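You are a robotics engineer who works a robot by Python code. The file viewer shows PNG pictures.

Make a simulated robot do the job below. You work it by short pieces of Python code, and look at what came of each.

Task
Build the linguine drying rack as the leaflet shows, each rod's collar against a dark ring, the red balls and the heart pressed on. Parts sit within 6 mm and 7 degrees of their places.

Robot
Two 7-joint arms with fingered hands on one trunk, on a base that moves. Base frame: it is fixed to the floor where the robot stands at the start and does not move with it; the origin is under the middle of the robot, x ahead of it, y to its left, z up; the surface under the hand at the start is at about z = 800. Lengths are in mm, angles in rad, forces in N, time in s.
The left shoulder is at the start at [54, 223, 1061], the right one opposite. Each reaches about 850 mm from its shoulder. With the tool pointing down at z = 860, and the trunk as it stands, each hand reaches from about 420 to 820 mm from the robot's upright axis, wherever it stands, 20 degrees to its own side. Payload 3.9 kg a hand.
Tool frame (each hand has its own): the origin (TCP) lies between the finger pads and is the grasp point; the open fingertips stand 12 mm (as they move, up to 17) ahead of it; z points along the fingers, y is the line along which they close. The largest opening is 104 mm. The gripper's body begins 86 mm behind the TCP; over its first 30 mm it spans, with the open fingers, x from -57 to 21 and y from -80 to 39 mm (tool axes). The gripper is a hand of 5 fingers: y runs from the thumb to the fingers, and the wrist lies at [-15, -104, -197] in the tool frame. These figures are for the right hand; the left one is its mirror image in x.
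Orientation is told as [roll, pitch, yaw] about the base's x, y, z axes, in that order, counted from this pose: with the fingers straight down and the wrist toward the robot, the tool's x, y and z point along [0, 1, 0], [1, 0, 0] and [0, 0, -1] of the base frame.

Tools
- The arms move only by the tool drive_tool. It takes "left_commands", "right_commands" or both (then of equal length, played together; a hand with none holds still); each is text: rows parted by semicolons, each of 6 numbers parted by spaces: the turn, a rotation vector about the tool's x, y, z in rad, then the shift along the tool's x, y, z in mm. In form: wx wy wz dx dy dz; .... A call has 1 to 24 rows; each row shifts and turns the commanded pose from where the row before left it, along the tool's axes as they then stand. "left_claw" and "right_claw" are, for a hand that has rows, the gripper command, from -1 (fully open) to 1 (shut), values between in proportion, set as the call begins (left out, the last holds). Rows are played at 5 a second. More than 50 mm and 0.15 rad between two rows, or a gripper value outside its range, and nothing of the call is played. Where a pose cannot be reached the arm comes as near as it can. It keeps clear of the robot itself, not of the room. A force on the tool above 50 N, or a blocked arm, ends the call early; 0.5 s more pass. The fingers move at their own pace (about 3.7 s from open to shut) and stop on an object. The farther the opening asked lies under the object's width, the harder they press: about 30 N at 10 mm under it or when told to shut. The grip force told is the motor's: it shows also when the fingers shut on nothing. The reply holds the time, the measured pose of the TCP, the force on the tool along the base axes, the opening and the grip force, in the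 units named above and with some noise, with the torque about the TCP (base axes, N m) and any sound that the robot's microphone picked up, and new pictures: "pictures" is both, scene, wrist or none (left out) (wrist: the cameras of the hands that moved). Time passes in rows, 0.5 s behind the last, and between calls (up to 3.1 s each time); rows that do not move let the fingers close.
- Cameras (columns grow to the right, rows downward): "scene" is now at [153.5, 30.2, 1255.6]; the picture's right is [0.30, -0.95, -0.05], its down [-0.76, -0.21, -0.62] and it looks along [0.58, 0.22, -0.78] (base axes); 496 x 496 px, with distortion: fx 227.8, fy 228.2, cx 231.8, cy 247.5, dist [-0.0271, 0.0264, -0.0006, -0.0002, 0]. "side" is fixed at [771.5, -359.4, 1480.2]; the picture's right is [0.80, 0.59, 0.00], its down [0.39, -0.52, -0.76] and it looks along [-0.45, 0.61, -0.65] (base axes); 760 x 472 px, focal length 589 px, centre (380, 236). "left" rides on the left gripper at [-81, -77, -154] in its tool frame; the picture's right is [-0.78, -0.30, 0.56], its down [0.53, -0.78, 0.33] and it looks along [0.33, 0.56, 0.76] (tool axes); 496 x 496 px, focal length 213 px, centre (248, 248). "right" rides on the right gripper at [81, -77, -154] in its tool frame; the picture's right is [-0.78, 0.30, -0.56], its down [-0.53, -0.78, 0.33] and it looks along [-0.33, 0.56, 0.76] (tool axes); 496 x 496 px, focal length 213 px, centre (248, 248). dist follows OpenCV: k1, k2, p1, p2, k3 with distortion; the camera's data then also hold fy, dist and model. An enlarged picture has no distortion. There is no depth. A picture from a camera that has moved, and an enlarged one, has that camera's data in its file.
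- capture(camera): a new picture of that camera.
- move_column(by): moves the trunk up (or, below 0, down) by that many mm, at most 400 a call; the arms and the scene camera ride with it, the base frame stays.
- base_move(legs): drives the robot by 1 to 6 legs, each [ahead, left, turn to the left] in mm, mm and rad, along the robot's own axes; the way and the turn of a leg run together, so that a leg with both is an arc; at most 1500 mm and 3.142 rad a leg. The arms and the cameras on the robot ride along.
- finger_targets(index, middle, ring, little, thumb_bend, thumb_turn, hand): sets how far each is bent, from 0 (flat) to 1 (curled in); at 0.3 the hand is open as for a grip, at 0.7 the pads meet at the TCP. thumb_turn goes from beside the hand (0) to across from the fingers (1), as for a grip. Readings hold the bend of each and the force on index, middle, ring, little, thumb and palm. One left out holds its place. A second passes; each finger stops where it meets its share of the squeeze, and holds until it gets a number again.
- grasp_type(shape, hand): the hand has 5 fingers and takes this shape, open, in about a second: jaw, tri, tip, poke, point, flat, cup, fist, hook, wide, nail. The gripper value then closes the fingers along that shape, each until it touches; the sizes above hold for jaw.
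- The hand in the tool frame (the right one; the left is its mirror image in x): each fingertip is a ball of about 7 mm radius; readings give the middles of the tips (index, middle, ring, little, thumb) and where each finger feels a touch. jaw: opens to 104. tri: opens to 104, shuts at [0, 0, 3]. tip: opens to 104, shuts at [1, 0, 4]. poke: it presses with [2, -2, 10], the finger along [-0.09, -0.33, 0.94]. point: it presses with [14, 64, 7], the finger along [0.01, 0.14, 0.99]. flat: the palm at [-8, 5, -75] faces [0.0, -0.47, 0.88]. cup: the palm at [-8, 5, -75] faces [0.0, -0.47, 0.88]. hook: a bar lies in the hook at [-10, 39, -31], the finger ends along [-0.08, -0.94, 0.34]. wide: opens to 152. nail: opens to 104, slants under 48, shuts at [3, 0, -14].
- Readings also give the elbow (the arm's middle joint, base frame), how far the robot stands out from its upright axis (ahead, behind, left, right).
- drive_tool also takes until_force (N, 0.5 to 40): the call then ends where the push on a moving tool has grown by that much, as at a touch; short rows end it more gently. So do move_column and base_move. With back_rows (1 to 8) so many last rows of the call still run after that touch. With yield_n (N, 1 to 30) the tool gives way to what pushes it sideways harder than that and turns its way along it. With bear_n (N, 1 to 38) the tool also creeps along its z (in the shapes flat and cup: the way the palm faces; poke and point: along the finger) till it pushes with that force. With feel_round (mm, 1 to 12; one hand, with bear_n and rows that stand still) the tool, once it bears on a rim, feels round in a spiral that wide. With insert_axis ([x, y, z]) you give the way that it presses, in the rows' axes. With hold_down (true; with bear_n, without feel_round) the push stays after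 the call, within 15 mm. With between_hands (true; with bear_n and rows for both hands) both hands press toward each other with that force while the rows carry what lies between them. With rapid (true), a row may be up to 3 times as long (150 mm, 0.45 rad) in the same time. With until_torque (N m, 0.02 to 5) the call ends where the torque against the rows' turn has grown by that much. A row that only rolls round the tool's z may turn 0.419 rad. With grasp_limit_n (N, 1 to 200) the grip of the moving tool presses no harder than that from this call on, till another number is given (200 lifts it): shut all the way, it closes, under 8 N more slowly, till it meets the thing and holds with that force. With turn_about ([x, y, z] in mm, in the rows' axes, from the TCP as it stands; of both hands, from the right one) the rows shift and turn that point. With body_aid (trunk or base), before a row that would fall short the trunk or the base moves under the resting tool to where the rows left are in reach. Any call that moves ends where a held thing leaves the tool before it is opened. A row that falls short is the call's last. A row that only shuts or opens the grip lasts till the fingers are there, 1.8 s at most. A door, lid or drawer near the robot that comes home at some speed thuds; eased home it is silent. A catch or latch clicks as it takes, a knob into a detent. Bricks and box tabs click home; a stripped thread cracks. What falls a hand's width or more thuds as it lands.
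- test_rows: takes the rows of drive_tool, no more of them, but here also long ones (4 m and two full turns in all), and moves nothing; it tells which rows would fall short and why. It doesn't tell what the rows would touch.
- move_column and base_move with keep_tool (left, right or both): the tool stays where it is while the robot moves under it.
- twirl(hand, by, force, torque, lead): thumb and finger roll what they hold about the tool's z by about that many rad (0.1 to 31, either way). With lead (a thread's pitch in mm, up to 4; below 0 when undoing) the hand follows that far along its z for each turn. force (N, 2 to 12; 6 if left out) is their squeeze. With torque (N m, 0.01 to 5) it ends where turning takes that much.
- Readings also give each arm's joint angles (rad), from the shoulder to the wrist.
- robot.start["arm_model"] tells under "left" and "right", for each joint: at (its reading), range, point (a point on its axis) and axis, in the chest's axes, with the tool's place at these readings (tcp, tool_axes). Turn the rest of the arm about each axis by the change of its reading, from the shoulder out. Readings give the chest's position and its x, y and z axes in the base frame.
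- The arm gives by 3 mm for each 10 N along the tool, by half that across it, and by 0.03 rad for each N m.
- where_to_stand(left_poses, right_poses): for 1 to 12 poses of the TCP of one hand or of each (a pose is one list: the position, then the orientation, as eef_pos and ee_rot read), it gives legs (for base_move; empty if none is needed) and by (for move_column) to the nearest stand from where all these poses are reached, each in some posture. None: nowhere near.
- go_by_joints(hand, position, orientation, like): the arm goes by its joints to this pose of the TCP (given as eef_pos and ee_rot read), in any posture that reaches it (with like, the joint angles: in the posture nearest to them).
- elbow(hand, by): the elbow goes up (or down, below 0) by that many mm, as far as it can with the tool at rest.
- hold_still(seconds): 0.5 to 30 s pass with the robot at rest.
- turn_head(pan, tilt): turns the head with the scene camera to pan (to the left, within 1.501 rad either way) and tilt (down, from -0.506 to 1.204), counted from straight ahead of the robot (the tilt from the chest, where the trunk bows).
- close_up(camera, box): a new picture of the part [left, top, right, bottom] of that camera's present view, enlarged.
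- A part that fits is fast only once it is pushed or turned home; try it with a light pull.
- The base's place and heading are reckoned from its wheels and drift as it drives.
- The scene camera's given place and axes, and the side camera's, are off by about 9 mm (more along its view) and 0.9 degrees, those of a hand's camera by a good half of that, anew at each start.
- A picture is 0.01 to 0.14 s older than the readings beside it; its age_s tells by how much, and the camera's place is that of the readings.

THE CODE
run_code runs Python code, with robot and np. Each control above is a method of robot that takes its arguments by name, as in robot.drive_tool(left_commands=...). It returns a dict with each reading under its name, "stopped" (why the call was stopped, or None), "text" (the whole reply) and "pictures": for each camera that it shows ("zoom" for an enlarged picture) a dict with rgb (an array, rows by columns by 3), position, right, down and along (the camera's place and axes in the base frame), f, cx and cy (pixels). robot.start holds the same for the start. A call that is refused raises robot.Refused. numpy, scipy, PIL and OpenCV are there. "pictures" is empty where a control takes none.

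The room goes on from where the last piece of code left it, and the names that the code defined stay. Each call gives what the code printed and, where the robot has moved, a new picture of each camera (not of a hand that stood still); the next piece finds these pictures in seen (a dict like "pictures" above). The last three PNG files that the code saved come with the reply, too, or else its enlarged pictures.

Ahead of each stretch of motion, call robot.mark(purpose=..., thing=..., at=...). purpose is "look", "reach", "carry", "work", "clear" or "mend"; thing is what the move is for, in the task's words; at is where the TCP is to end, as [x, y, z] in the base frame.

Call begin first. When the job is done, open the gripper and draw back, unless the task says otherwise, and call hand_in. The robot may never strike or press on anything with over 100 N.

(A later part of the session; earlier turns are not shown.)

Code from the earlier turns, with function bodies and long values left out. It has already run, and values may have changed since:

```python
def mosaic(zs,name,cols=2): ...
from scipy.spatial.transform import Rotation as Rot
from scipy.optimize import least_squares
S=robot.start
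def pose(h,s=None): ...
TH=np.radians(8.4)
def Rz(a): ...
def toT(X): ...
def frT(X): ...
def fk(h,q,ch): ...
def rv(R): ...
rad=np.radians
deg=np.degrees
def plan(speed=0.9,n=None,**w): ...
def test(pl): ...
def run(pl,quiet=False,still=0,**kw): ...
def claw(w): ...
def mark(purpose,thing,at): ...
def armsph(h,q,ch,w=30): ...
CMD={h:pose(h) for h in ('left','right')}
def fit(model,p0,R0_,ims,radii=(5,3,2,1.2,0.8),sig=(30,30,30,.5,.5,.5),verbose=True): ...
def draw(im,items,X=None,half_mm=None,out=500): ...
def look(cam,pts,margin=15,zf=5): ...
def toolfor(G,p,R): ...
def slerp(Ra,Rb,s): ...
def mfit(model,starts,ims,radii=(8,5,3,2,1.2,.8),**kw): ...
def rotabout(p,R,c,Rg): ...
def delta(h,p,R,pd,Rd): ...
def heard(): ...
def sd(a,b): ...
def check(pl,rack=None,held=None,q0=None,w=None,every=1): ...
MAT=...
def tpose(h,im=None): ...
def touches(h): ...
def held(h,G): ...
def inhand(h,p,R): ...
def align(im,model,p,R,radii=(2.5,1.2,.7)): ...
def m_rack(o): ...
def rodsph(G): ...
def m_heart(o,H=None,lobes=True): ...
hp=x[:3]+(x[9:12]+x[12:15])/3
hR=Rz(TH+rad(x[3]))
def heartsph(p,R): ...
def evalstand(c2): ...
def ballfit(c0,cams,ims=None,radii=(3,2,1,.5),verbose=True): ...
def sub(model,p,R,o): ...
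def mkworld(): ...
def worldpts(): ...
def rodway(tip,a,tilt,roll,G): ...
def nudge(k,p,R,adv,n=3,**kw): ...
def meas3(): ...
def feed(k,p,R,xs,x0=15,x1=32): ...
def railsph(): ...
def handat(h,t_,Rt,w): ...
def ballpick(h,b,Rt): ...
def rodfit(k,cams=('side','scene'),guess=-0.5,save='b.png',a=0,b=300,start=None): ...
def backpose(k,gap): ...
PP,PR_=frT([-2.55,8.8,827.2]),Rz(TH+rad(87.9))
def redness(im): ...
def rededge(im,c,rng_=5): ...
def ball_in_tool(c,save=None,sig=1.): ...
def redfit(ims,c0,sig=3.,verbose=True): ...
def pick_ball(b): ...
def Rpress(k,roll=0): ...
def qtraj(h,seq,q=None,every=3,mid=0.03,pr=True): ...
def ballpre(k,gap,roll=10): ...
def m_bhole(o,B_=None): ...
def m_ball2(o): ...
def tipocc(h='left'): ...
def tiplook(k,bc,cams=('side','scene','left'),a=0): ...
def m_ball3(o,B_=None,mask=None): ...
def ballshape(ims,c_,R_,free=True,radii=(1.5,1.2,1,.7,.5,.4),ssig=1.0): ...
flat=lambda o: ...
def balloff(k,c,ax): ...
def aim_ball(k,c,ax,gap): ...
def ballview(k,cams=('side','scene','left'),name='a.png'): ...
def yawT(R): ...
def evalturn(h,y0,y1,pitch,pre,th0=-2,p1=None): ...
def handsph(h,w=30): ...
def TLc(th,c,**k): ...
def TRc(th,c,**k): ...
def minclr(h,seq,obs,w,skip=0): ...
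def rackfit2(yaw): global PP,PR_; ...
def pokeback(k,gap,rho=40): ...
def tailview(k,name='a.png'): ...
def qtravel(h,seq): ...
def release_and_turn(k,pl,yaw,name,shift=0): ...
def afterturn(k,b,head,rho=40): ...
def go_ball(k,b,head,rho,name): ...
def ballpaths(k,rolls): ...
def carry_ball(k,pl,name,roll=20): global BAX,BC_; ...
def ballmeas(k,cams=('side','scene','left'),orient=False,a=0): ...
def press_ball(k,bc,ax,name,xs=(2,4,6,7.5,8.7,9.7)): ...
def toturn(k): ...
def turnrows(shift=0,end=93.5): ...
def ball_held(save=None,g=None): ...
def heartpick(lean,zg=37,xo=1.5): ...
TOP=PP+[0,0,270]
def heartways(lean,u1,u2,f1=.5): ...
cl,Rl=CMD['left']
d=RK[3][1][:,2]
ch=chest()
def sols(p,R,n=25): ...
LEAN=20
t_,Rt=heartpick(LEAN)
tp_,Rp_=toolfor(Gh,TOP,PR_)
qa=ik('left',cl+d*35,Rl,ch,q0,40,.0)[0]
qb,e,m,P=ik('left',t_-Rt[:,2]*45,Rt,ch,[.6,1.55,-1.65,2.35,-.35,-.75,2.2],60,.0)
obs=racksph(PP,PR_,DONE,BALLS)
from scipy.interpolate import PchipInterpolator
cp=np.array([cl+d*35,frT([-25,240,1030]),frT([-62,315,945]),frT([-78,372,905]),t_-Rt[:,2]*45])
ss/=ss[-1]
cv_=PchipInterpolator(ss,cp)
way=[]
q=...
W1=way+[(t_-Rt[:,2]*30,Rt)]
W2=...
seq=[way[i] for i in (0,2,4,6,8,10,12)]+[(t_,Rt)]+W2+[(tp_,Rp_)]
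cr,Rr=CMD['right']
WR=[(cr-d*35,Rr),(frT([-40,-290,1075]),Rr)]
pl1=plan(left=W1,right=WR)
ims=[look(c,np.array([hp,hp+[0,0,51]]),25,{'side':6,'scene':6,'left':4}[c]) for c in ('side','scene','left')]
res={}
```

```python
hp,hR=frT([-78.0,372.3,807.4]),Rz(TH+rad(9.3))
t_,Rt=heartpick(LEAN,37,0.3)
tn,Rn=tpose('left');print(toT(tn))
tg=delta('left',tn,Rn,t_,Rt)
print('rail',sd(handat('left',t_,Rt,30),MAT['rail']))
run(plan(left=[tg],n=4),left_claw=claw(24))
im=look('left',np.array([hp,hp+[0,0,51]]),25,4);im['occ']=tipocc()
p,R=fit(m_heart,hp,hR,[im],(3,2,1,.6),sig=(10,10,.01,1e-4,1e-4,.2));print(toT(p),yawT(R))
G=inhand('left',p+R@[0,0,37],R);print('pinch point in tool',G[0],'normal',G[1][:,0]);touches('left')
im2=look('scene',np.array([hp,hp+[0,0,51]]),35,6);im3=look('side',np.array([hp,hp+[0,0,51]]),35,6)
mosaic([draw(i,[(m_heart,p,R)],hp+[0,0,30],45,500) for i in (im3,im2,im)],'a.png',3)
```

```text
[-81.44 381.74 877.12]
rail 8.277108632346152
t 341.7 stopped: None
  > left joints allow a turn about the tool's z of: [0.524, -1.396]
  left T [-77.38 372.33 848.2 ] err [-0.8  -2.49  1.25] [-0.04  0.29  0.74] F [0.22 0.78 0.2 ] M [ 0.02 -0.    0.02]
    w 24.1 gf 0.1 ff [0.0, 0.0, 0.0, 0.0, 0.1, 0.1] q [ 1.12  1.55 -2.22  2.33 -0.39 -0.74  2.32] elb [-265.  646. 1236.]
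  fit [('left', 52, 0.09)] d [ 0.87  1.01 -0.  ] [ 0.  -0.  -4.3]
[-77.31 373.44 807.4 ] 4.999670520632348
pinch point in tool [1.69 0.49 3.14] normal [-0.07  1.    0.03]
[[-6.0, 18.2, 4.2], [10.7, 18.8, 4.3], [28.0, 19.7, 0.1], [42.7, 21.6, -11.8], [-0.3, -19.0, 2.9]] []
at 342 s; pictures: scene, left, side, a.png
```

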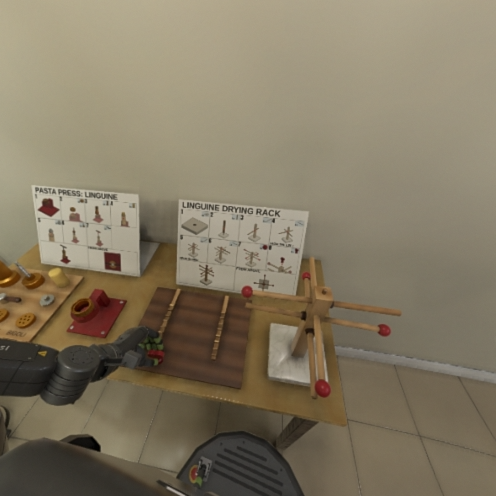

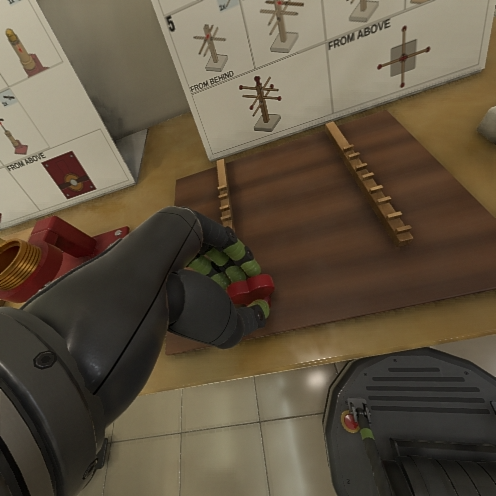

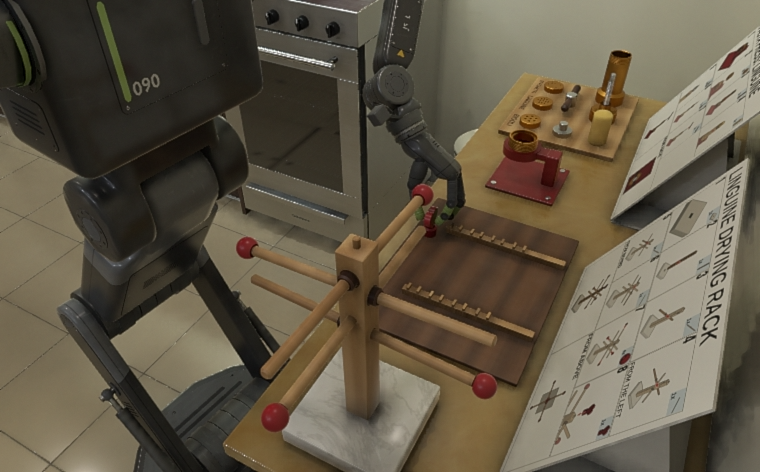

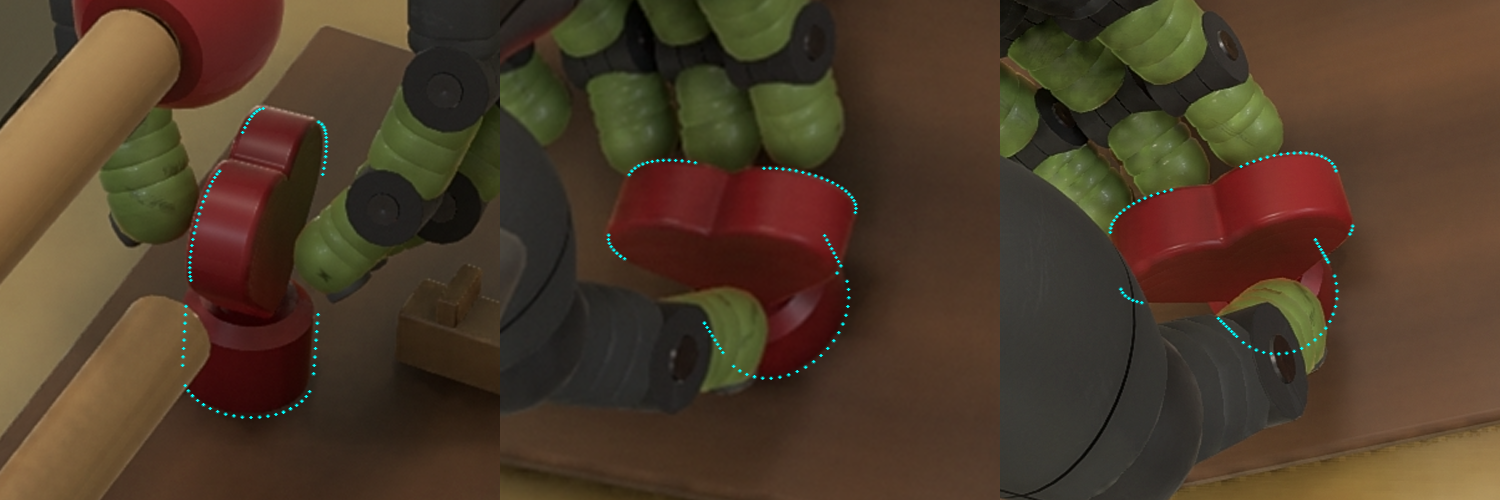

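```python
ims=[look(c,np.array([hp,hp+[0,0,51]]),25,{'side':6,'scene':6,'left':4}[c]) for c in ('side','scene','left')]
for im in ims: im['occ']=tipocc()
p2,R2=mfit(m_heart,[(p+[0,0,1],Rz(rad(a))@R) for a in (-3,0,4)],ims,radii=(3,2,1,.6),sig=(10,10,3,.1,.1,.2));print(toT(p2),yawT(R2),deg(R2[:,2]@Rz(TH)))
mosaic([draw(i,[(m_heart,*res['all'])],hp+[0,0,30],35,500) for i in ims]+[draw(i,[(m_heart,p2,R2)],hp+[0,0,30],35,500) for i in ims],'a.png',3)
```

```text
scores [np.float64(0.63), np.float64(0.62), np.float64(0.62)]
  fit [('side', 72, 0.15), ('scene', 63, 0.15), ('left', 56, 0.15)] d [-0.02 -0.05  0.01] [-0.07  0.01  0.03]
[-77.91 373.56 808.33] 5.008387442224076 [ 0.25 -0.66 57.29]
at 342 s; pictures: a.png
```

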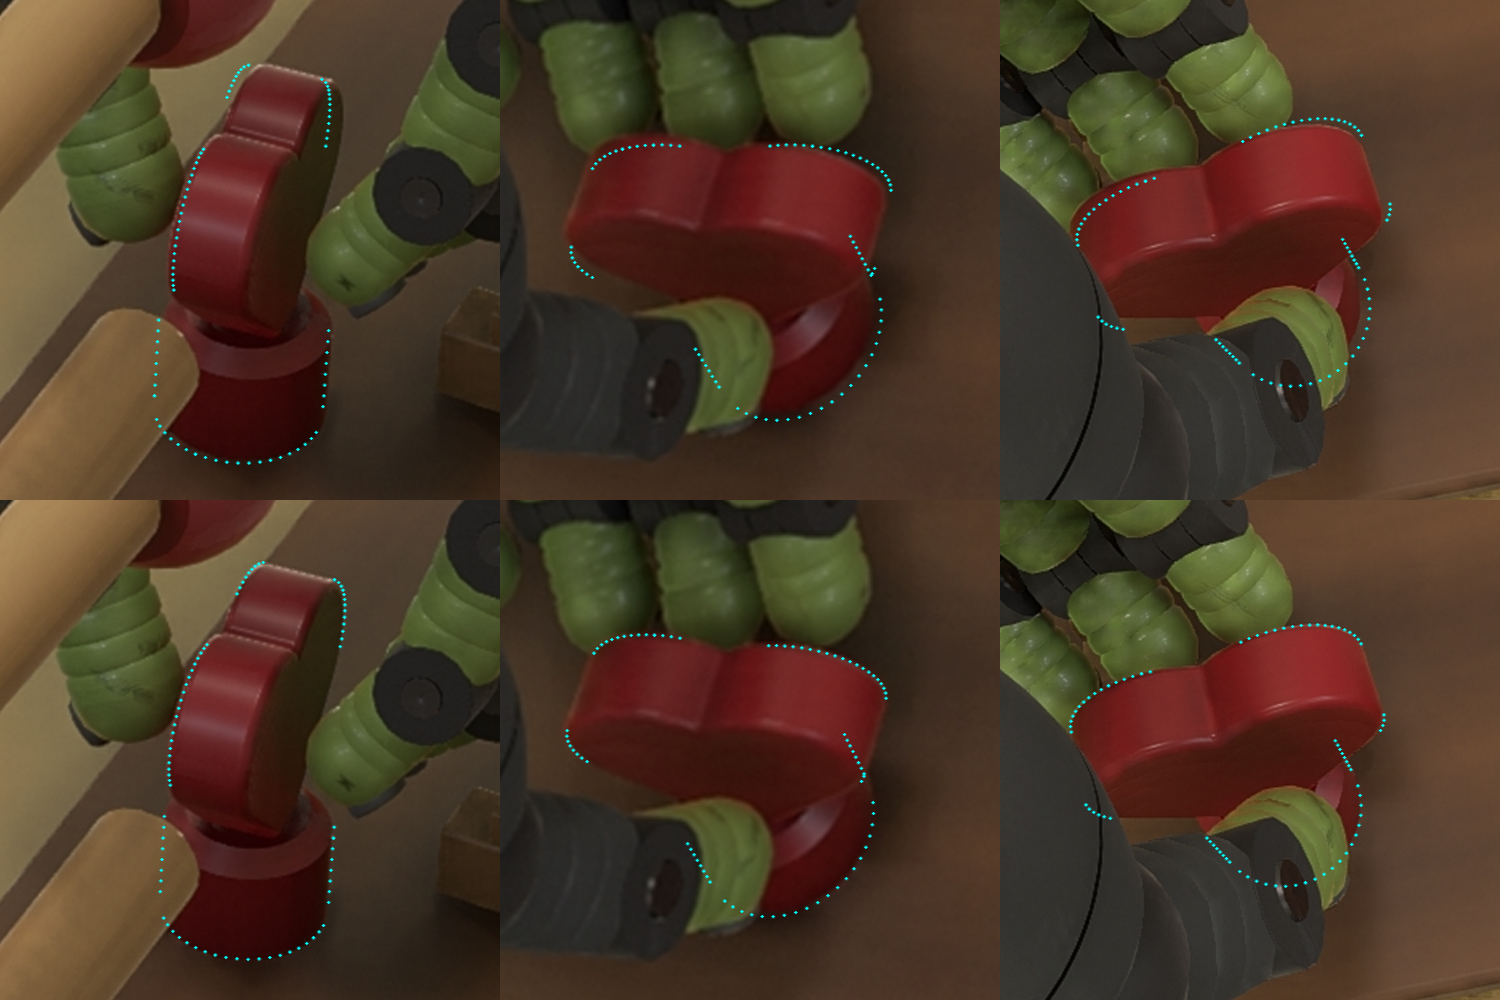

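```python
hp,hR=np.r_[p2[:2],807.6],Rz(TH+rad(5.0))
c_,Rc_=CMD['left']
run({'left':[(c_+Rc_[:,0]*1.2+[0,0,.4],Rz(rad(-3))@Rc_)]},still=3,left_claw=1,grasp_limit_n=7.5);touches('left')
def heartfit(p,R,cams=('side','scene','left'),save='a.png',al=False,sig=(10,10,5,.15,.15,.2),half=38):
    ims=[look(c,np.array([p,p+R[:,2]*51]+([PP+[0,0,200]] if al else [])),25,{'side':5 if al else 6,'scene':6,'left':3 if al else 4,'right':5}[c]) for c in cams]
    if al:
        for im in ims: print('  align',im['cam'],align(im,m_rack,PP,PR_))
    for im in ims: im['occ']=tipocc()
    p,R=mfit(m_heart,[rotabout(p,R,p+R[:,2]*37,Rot.from_rotvec(rad(np.array(a,float))).as_matrix()) for a in ((0,0,0),(0,4,0),(0,-4,0),(0,0,4),(0,0,-4))],ims,radii=(4,3,2,1,.6),sig=sig)
    print('heart',toT(p),'yaw %.1f'%yawT(R),'tilt',deg(R[:,2]@Rz(TH))[:2])
    mosaic([draw(i,[(m_heart,p,R)]+([(m_rack,PP,PR_)] if al else []),p+[0,0,15 if al else 27],half,500) for i in ims],save,3 if len(ims)==3 else 2)
    return p,R,ims
p,R,ims=heartfit(hp,hR);Gh=inhand('left',p,R);print(Gh[0]+Gh[1][:,2]*37,Gh[1].round(3))
```

```text
t 342.9 stopped: None
  > left joints allow a turn about the tool's z of: [0.524, -1.571]
  left T [-77.83 374.01 848.6 ] err [-1.09 -1.92  1.67] [0.09 0.25 0.65] F [0.41 0.04 0.2 ] M [0.01 0.02 0.02]
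    w 7.0 gf 7.6 ff [4.1, 2.0, 0.4, 0.1, 6.4, 0.1] q [ 1.12  1.57 -2.21  2.32 -0.39 -0.67  2.27] elb [-272.  649. 1238.]
[[-5.5, 11.8, 3.8], [10.8, 11.1, 3.8], [27.2, 7.5, 0.7], [42.1, 8.1, -12.4], [0.3, -10.8, 3.1]] ['left_touch: [[-5.6, 6.6, 4.0], [11.1, 6.2, 4.3], [21.3, 4.8, -0.8], -, [0.6, -6.3, 3.0]]']
  scores [np.float64(0.51), np.float64(0.51), np.float64(0.51), np.float64(0.51), np.float64(0.51)]
  fit [('side', 70, 0.13), ('scene', 70, 0.22), ('left', 52, 0.31)] d [ 0.05 -0.05  0.06] [-0.04 -0.08  0.02]
heart [-80.01 372.82 809.38] yaw 8.6 tilt [3.1  0.07]
[0.46 0.91 2.53] [[ 0.06  0.94 -0.35]
 [ 1.   -0.04  0.06]
 [ 0.04 -0.35 -0.94]]
at 343 s; pictures: scene, left, side, a.png
```

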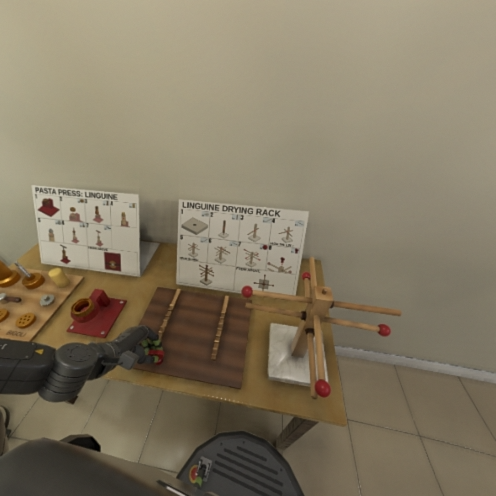

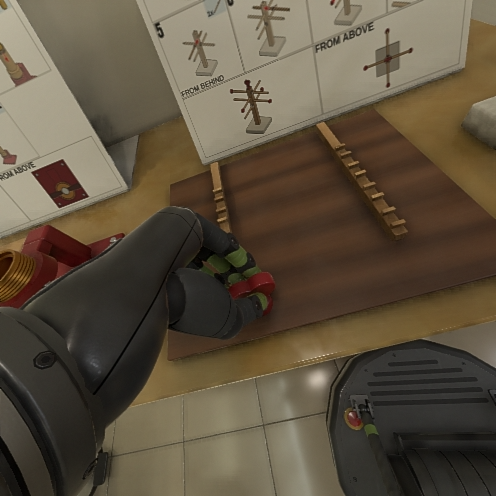

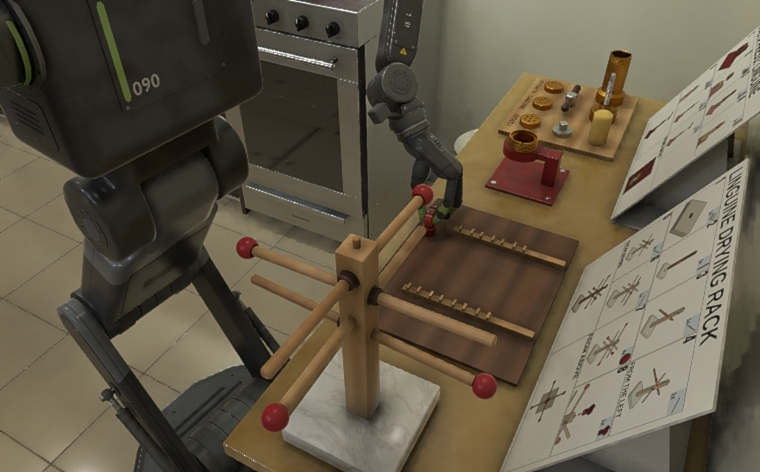

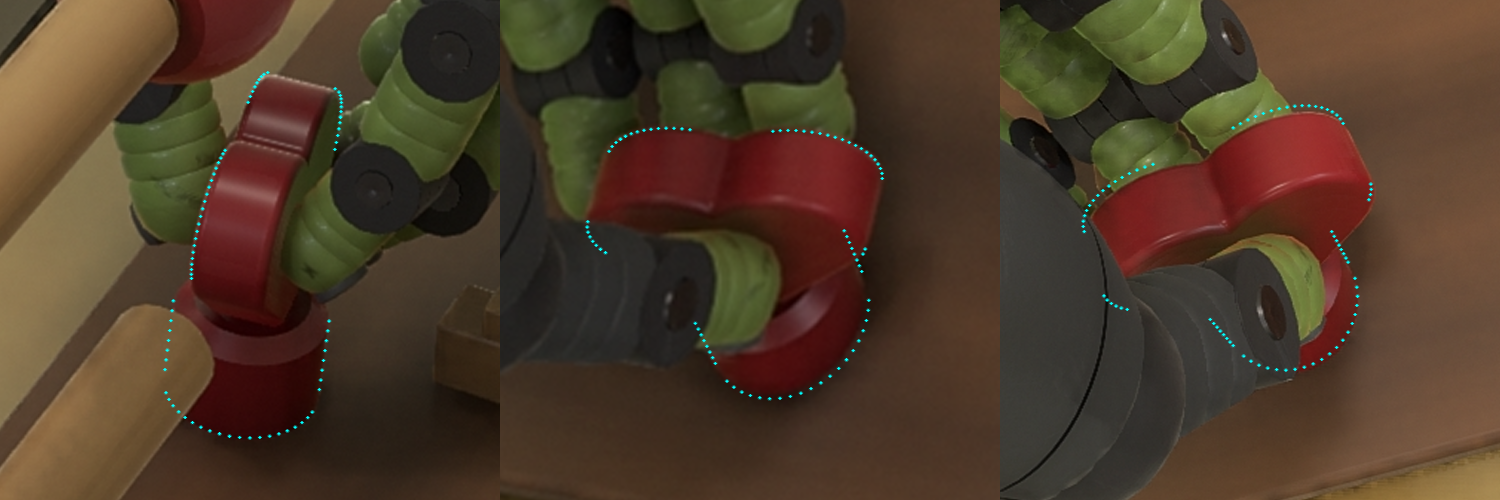

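```python
tp_,Rp_=toolfor(Gh,TOP,PR_);c_,Rc_=CMD['left']
W2=[(c_+[0,0,30],Rc_),(frT([-45,345,905]),slerp(Rc_,Rp_,.1)),(frT([10,305,960]),slerp(Rc_,Rp_,.3)),(frT([60,215,1075]),slerp(Rc_,Rp_,.7)),(frT([45,85,1168]),Rp_),(tp_+Rz(TH)@[6,10,32],Rp_),(tp_+[0,0,19],Rp_)]
pl2=plan(left=W2,speed=.6);print(len(pl2['left']))
check(pl2,obs,held={'left':heartsph(*Gh)},every=1);test(pl2)
```

```text
23
0 l [-77.0, 376.0, 860.0] e0 m0.19 self108 leaf227 low841 rack212 | held: rack251 leaf224 low816 other665 arms599
1 l [-74.0, 373.0, 884.0] e0 m0.12 self108 leaf237 low865 rack207 | held: rack236 leaf234 low841 other655 arms592
2 l [-57.0, 356.0, 897.0] e0 m0.10 self112 leaf228 low878 rack184 | held: rack211 leaf225 low853 other634 arms579
3 l [-39.0, 340.0, 911.0] e0 m0.09 self122 leaf219 low892 rack163 | held: rack187 leaf216 low867 other616 arms567
4 l [-20.0, 328.0, 927.0] e0 m0.09 self135 leaf211 low908 rack146 | held: rack166 leaf209 low884 other600 arms554
5 l [-2.0, 316.0, 945.0] e0 m0.10 self142 leaf204 low926 rack134 | held: rack148 leaf202 low902 other586 arms543
6 l [13.0, 302.0, 964.0] e0 m0.10 self145 leaf201 low945 rack125 | held: rack130 leaf198 low921 other570 arms531
7 l [25.0, 287.0, 985.0] e0 m0.10 self148 leaf200 low966 rack118 | held: rack114 leaf198 low941 other554 arms520
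8 l [37.0, 272.0, 1005.0] e0 m0.11 self152 leaf200 low986 rack103 | held: rack103 leaf198 low962 other538 arms511
9 l [47.0, 257.0, 1026.0] e0 m0.13 self155 leaf201 low1007 rack92 | held: rack89 leaf199 low983 other523 arms501
10 l [55.0, 240.0, 1047.0] e0 m0.14 self158 leaf204 low1028 rack79 | held: rack75 leaf203 low1004 other507 arms492
11 l [60.0, 222.0, 1068.0] e0 m0.15 self158 leaf211 low1049 rack64 | held: rack64 leaf209 low1024 other490 arms482
12 l [60.0, 202.0, 1088.0] e0 m0.16 self155 leaf220 low1069 rack51 | held: rack54 leaf219 low1044 other470 arms472
13 l [59.0, 182.0, 1107.0] e0 m0.17 self152 leaf231 low1089 rack46 | held: rack42 leaf230 low1064 other452 arms460
14 l [57.0, 162.0, 1127.0] e0 m0.19 self151 leaf242 low1108 rack52 | held: rack40 leaf241 low1083 other434 arms441
15 l [54.0, 141.0, 1144.0] e0 m0.22 self149 leaf253 low1126 rack65 | held: rack48 leaf252 low1101 other415 arms422
16 l [51.0, 117.0, 1159.0] e0 m0.25 self149 leaf263 low1140 rack81 | held: rack61 leaf262 low1116 other394 arms402
17 l [46.0, 91.0, 1168.0] e0 m0.28 self149 leaf271 low1149 rack87 | held: rack65 leaf270 low1124 other370 arms378
18 l [37.0, 65.0, 1168.0] e0 m0.30 self144 leaf279 low1150 rack66 | held: rack50 leaf278 low1125 other344 arms351
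19 l [23.0, 41.0, 1169.0] e0 m0.31 self133 leaf292 low1150 rack48 | held: rack28 leaf291 low1125 other318 arms325
20 l [8.0, 19.0, 1169.0] e0 m0.32 self122 leaf305 low1150 rack39 | held: rack12 leaf304 low1125 other295 arms302
21 l [0.0, 6.0, 1163.0] e0 m0.33 self116 leaf309 low1144 rack32 | held: rack2 leaf308 low1120 other280 arms287
22 l [-2.0, 2.0, 1156.0] e0 m0.33 self114 leaf307 low1137 rack23 | held: rack-6 leaf306 low1112 other274 arms280
{'left': array([ 1.74,  0.36, -1.47,  2.18,  1.02, -1.57,  2.04])}
every row is in reach
left fingertips at the last pose, as now bent (base frame): [[508.0, -36.0, 1155.0], [505.0, -21.0, 1149.0], [500.0, -5.0, 1146.0], [498.0, 15.0, 1154.0], [484.0, -33.0, 1153.0]]
at 343 s; pictures: scene, side
```

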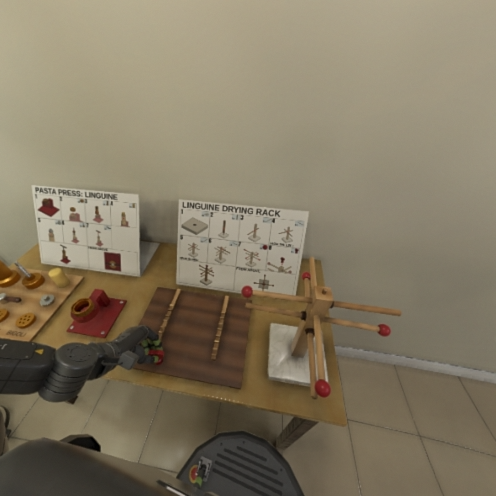

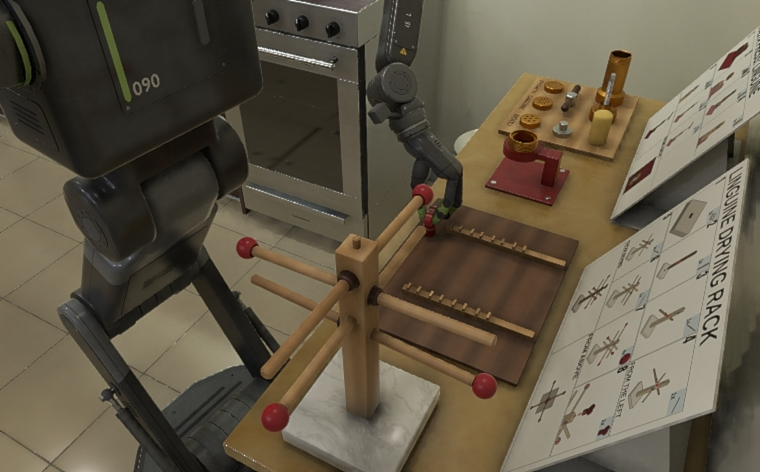

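```python
mark('carry','heart',tp_)
run(pl2);touches('left')
p,R=held('left',Gh);print('pred',toT(p),yawT(R))
p,R,ims=heartfit(p,R,cams=('side','scene','left','right'),al=True,half=50)
print('rel top',(p-TOP)@PR_)
```

```text
t 348.7 stopped: None
  > left joints allow a turn about the tool's z of: [1.222, -1.222]
  left T [  -0.71    2.26 1156.6 ] err [1.53 0.02 0.92] [0.16 0.37 0.82] F [ 0.14  0.28 -0.5 ] M [-0.   -0.03  0.01]
    w 7.2 gf 7.6 ff [3.9, 2.7, 0.2, 0.0, 6.7, 0.0] q [ 1.8   0.35 -1.51  2.18  1.06 -1.54  2.08] elb [ -10.  374. 1328.]
[[-5.9, 10.6, 4.1], [11.0, 11.3, 4.6], [27.2, 5.1, 1.5], [42.1, 8.1, -12.4], [0.5, -12.4, 2.8]] ['left_touch: [[-5.3, 5.8, 4.4], [10.0, 5.8, 3.9], -, -, [0.2, -6.3, 2.5]]']
pred [  -2.31    0.01 1117.15] 0.6307387870077052
  align side [ 0.01 -0.36 -0.05]
  align scene [0.43 0.2  0.32]
  align left [-0.1  -1.72 -0.07]
  align right [ 0.45 -0.06 -1.98]
  scores [np.float64(0.53), np.float64(0.53), np.float64(0.52), np.float64(0.52), np.float64(0.52)]
  fit [('side', 67, 0.16), ('scene', 61, 0.16), ('left', 49, 0.35), ('right', 65, 0.18)] d [ 0.02 -0.03  0.01] [-0.05 -0.01 -0.09]
heart [  -0.9     2.76 1115.76] yaw 0.6 tilt [-2.17 -0.73]
rel top [ 0.32  1.01 18.55]
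at 349 s; pictures: scene, left, side, a.png
```

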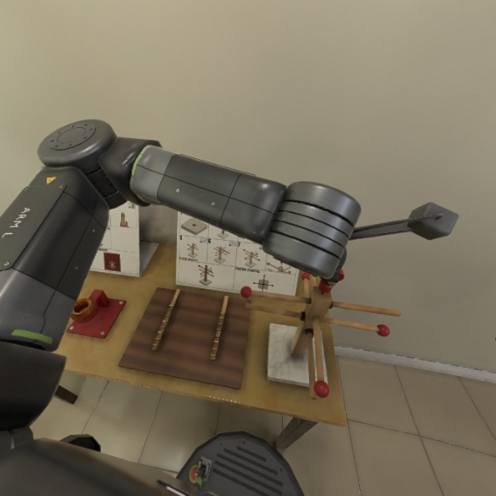

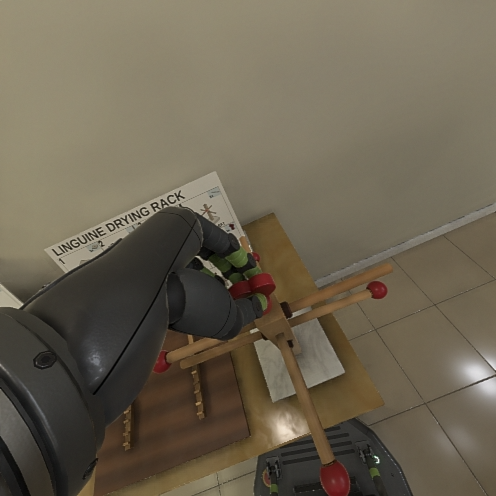

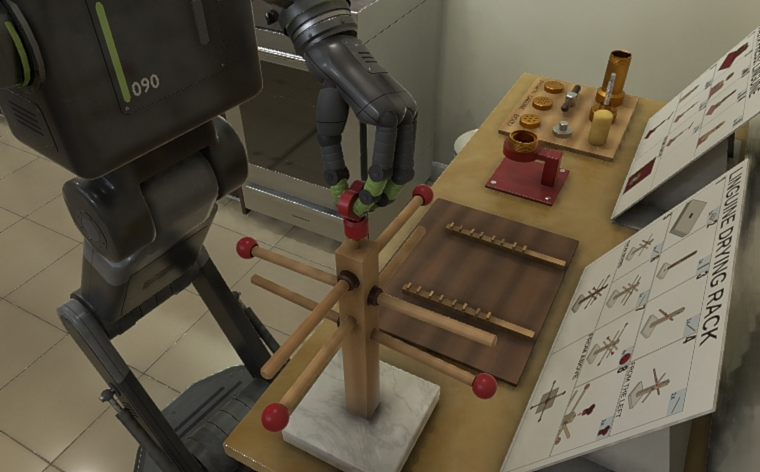

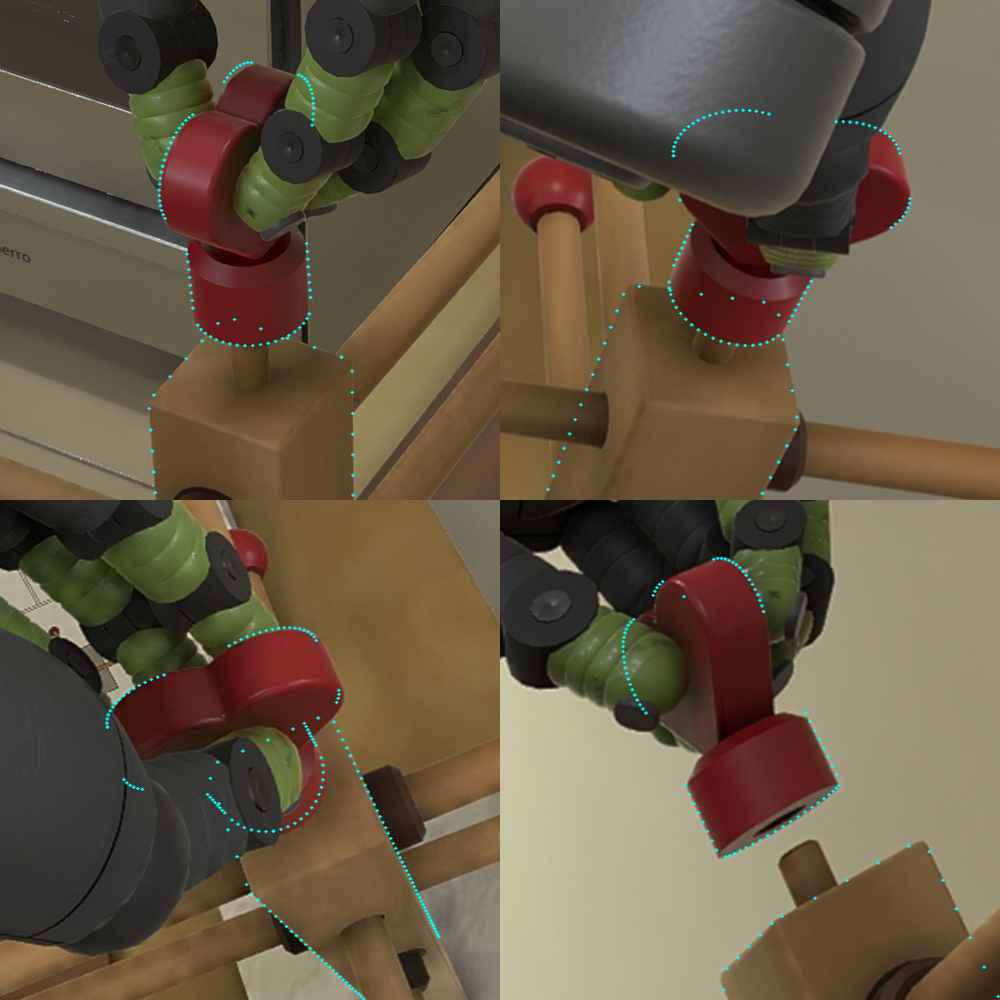

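```python
tg=delta('left',p,R,TOP+[0,0,12.5],PR_)
run(plan(left=[tg],n=2))
p,R,ims=heartfit(TOP+[0,0,12.5],PR_,cams=('side','scene','left','right'),al=True,half=50)
print('rel top',(p-TOP)@PR_)
```

```text
t 349.7 stopped: None
  > left joints allow a turn about the tool's z of: [1.222, -1.222]
  left T [  -0.19    0.36 1148.9 ] err [ 0.88 -1.37 -0.75] [0.05 0.02 0.58] F [ 0.14 -1.13  0.2 ] M [ 0.01 -0.03 -0.03]
    w 7.2 gf 7.8 ff [3.9, 2.7, 0.2, 0.1, 6.7, 0.1] q [ 1.77  0.37 -1.51  2.17  1.06 -1.51  2.06] elb [ -11.  382. 1320.]
  align side [-0.05 -0.25  0.03]
  align scene [0.38 0.22 0.42]
  align left [ 0.66 -1.08  0.05]
  align right [ 0.47 -0.07 -1.99]
  scores [np.float64(0.61), np.float64(0.61), np.float64(0.61), np.float64(0.61), np.float64(0.61)]
  fit [('side', 73, 0.15), ('scene', 57, 0.13), ('left', 64, 0.2), ('right', 64, 0.1)] d [-0.02 -0.   -0.01] [-0.    0.08 -0.14]
heart [  -0.96    0.95 1109.38] yaw -1.7 tilt [ 0.44 -0.06]
rel top [ 0.27 -0.8  12.17]
at 350 s; pictures: scene, left, side, a.png
```

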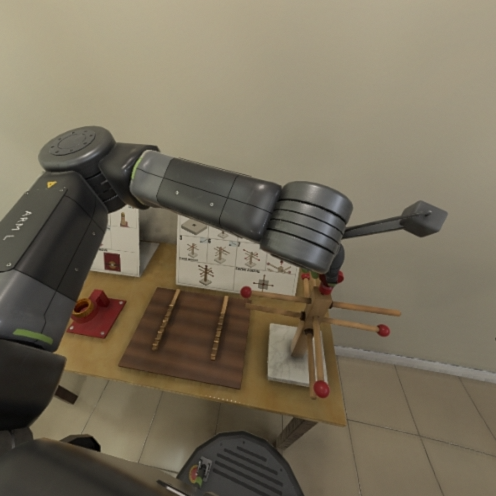

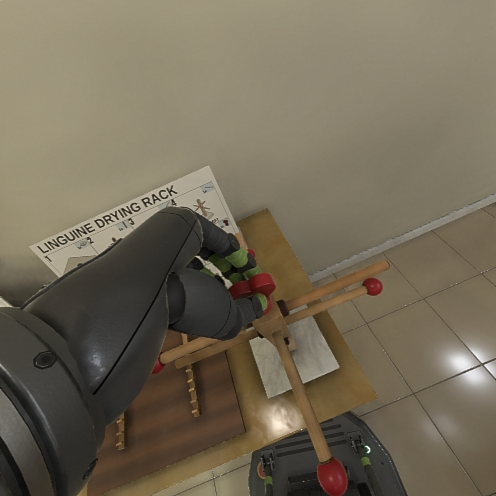

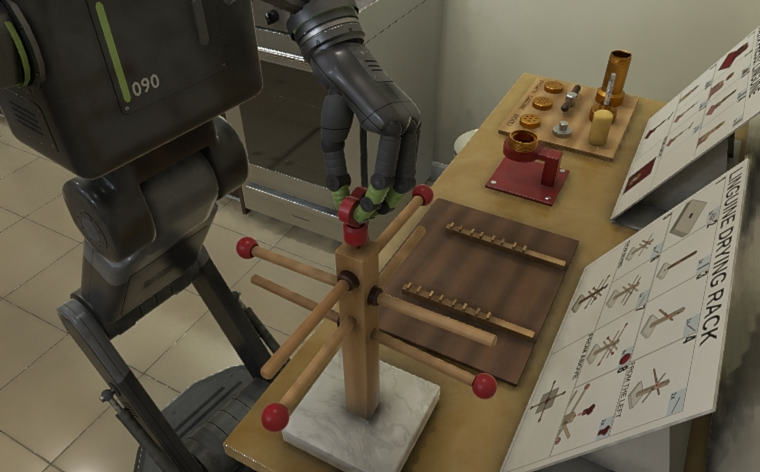

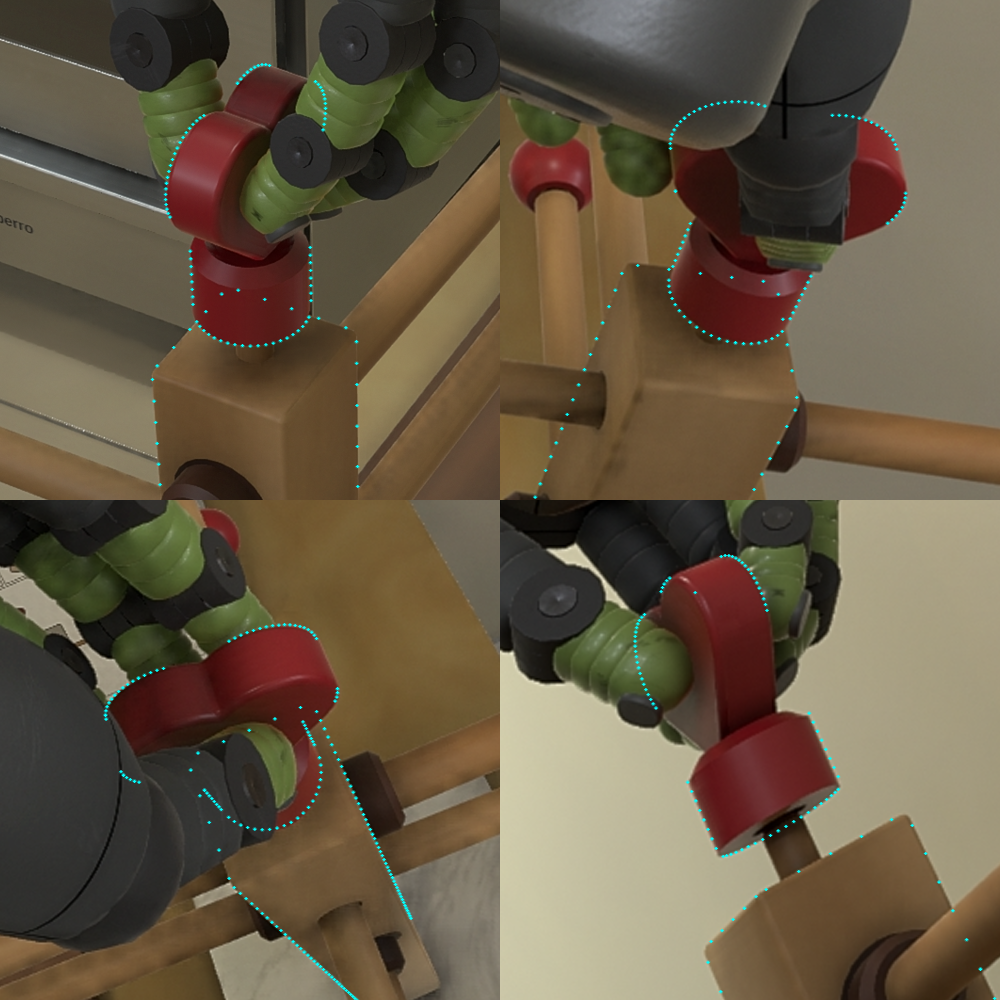

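```python
mark('work','heart',tp_)
Rd=Rz(rad(1.4))@R
seq=[delta('left',p,R,TOP+[0,0,z],Rd) for z in (10.5,8,5.5,3,1,-.8,-2.5)]
run({'left':seq},until_force=7);print(heard());touches('left')
G_=Gh;p_,R_=p,R
zz=(pose('left')[0][2]-1148.9)+12.17;print('z by arm',zz)
p,R,ims=heartfit(TOP+[0,0,max(zz,0)],PR_,cams=('side','scene','left','right'),al=True,half=50)
print('rel top',(p-TOP)@PR_)
```

```text
t 351.4 stopped: None
  > left joints allow a turn about the tool's z of: [1.222, -1.222]
  > heard: snap
  left T [  -0.77   -0.16 1137.6 ] err [ 0.58 -2.69  2.62] [0.04 0.02 0.5 ] F [-1.79  0.87  4.5 ] M [-0.01 -0.01  0.03]
    w 8.0 gf 7.6 ff [4.0, 2.5, 0.2, 0.0, 7.5, 0.0] q [ 1.75  0.36 -1.53  2.18  1.02 -1.52  2.09] elb [  -8.  376. 1313.]
['heard: snap']
[[-5.9, 10.6, 4.1], [12.4, 9.8, 2.8], [27.2, 5.1, 1.5], [42.1, 8.1, -12.4], [0.5, -12.4, 2.8]] ['left_touch: [[-6.3, 6.3, 4.2], [12.0, 4.5, 2.7], -, -, [-0.2, -7.3, 3.3]]']
z by arm 0.869999999999818
  align side [ 0.02 -0.32 -0.03]
  align scene [0.23 0.32 0.14]
  align left [ 1.04 -0.76  0.21]
  align right [ 0.41 -0.08 -1.74]
  scores [np.float64(0.49), np.float64(0.48), np.float64(0.48), np.float64(0.48), np.float64(0.48)]
  fit [('side', 73, 0.15), ('scene', 49, 0.25), ('left', 58, 0.26), ('right', 46, 0.14)] d [ 0.    0.04 -0.02] [ 0.14 -0.04  0.04]
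heart [  -1.3     1.95 1097.03] yaw 1.4 tilt [ 0.69 -0.73]
rel top [-0.08  0.21 -0.17]
at 351 s; pictures: scene, left, side, a.png
```

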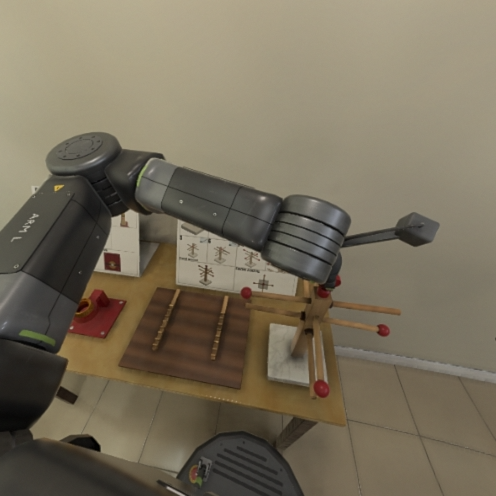

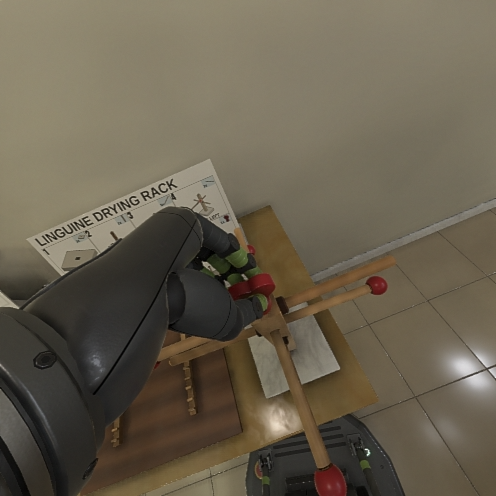

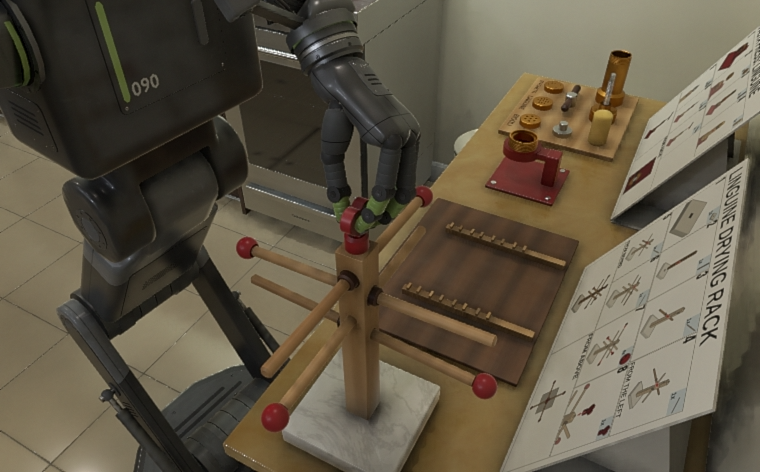

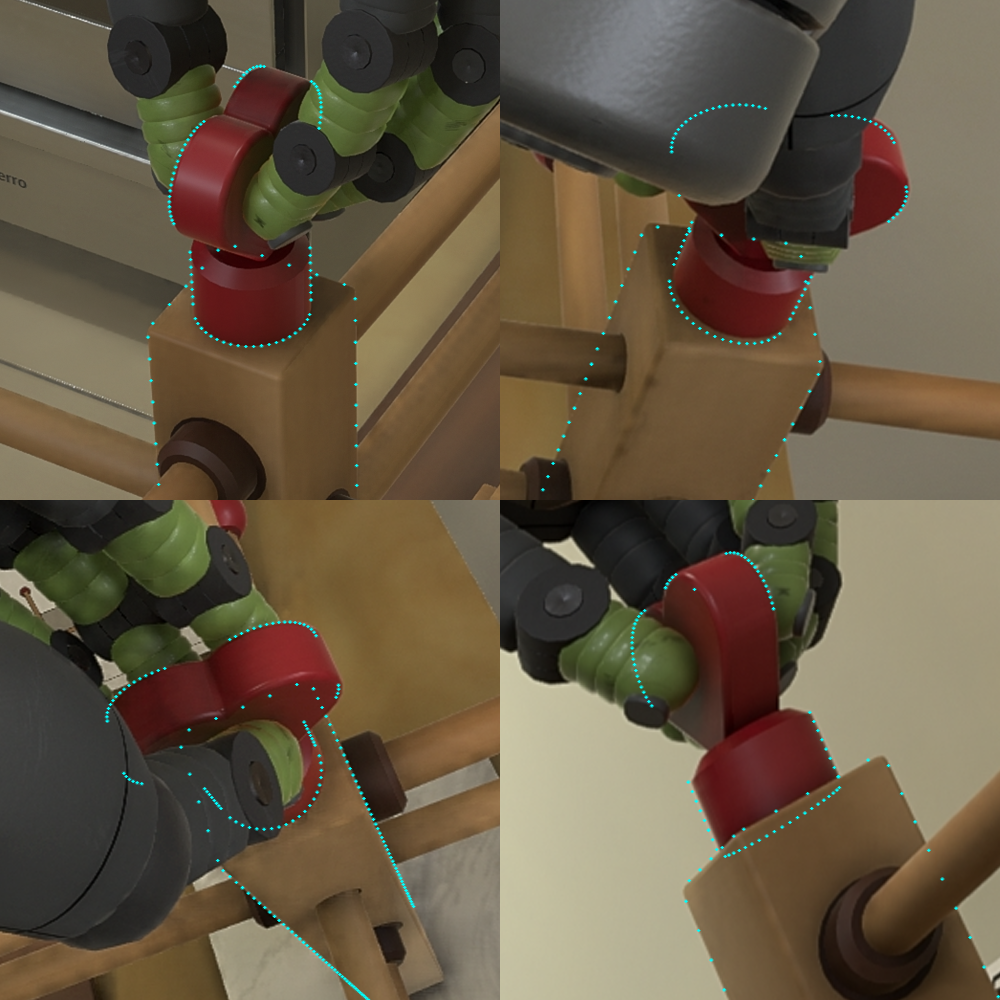

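```python
c_,Rc_=CMD['left']
run({'left':[(c_+[0,0,2.2],Rc_),(c_+[0,0,4.0],Rc_)]},still=2);print(heard(),S['left_mean force'])
p,R,ims=heartfit(TOP,PR_,cams=('side','scene','left','right'),al=True,half=50)
print('rel top',(p-TOP)@PR_)
```

```text
t 352.4 stopped: None
  > left joints allow a turn about the tool's z of: [1.222, -1.222]
  left T [  -0.1     0.95 1138.1 ] err [ 1.25 -1.58 -0.88] [0.16 0.13 0.5 ] F [-1.02 -0.76 -1.4 ] M [-0.   -0.03  0.  ]
    w 8.1 gf 7.5 ff [3.5, 1.7, 0.5, 0.0, 6.3, 0.1] q [ 1.77  0.36 -1.54  2.18  1.03 -1.51  2.1 ] elb [ -11.  377. 1320.]
[] [-1.19, 0.31, -1.62]
  align side [ 0.06 -0.3  -0.07]
  align scene [0.26 0.39 0.14]
  align left [-0.7  -1.32 -0.06]
  align right [ 0.49 -0.1  -1.71]
  scores [np.float64(0.43), np.float64(0.43), np.float64(0.43), np.float64(0.43), np.float64(0.43)]
  fit [('side', 70, 0.13), ('scene', 56, 0.2), ('left', 42, 0.3), ('right', 45, 0.47)] d [-0.02  0.02 -0.06] [ 0.02  0.06 -0.31]
heart [  -0.97    1.34 1097.96] yaw -3.4 tilt [1.59 0.17]
rel top [ 0.26 -0.41  0.76]
at 352 s; pictures: scene, side, a.png
```

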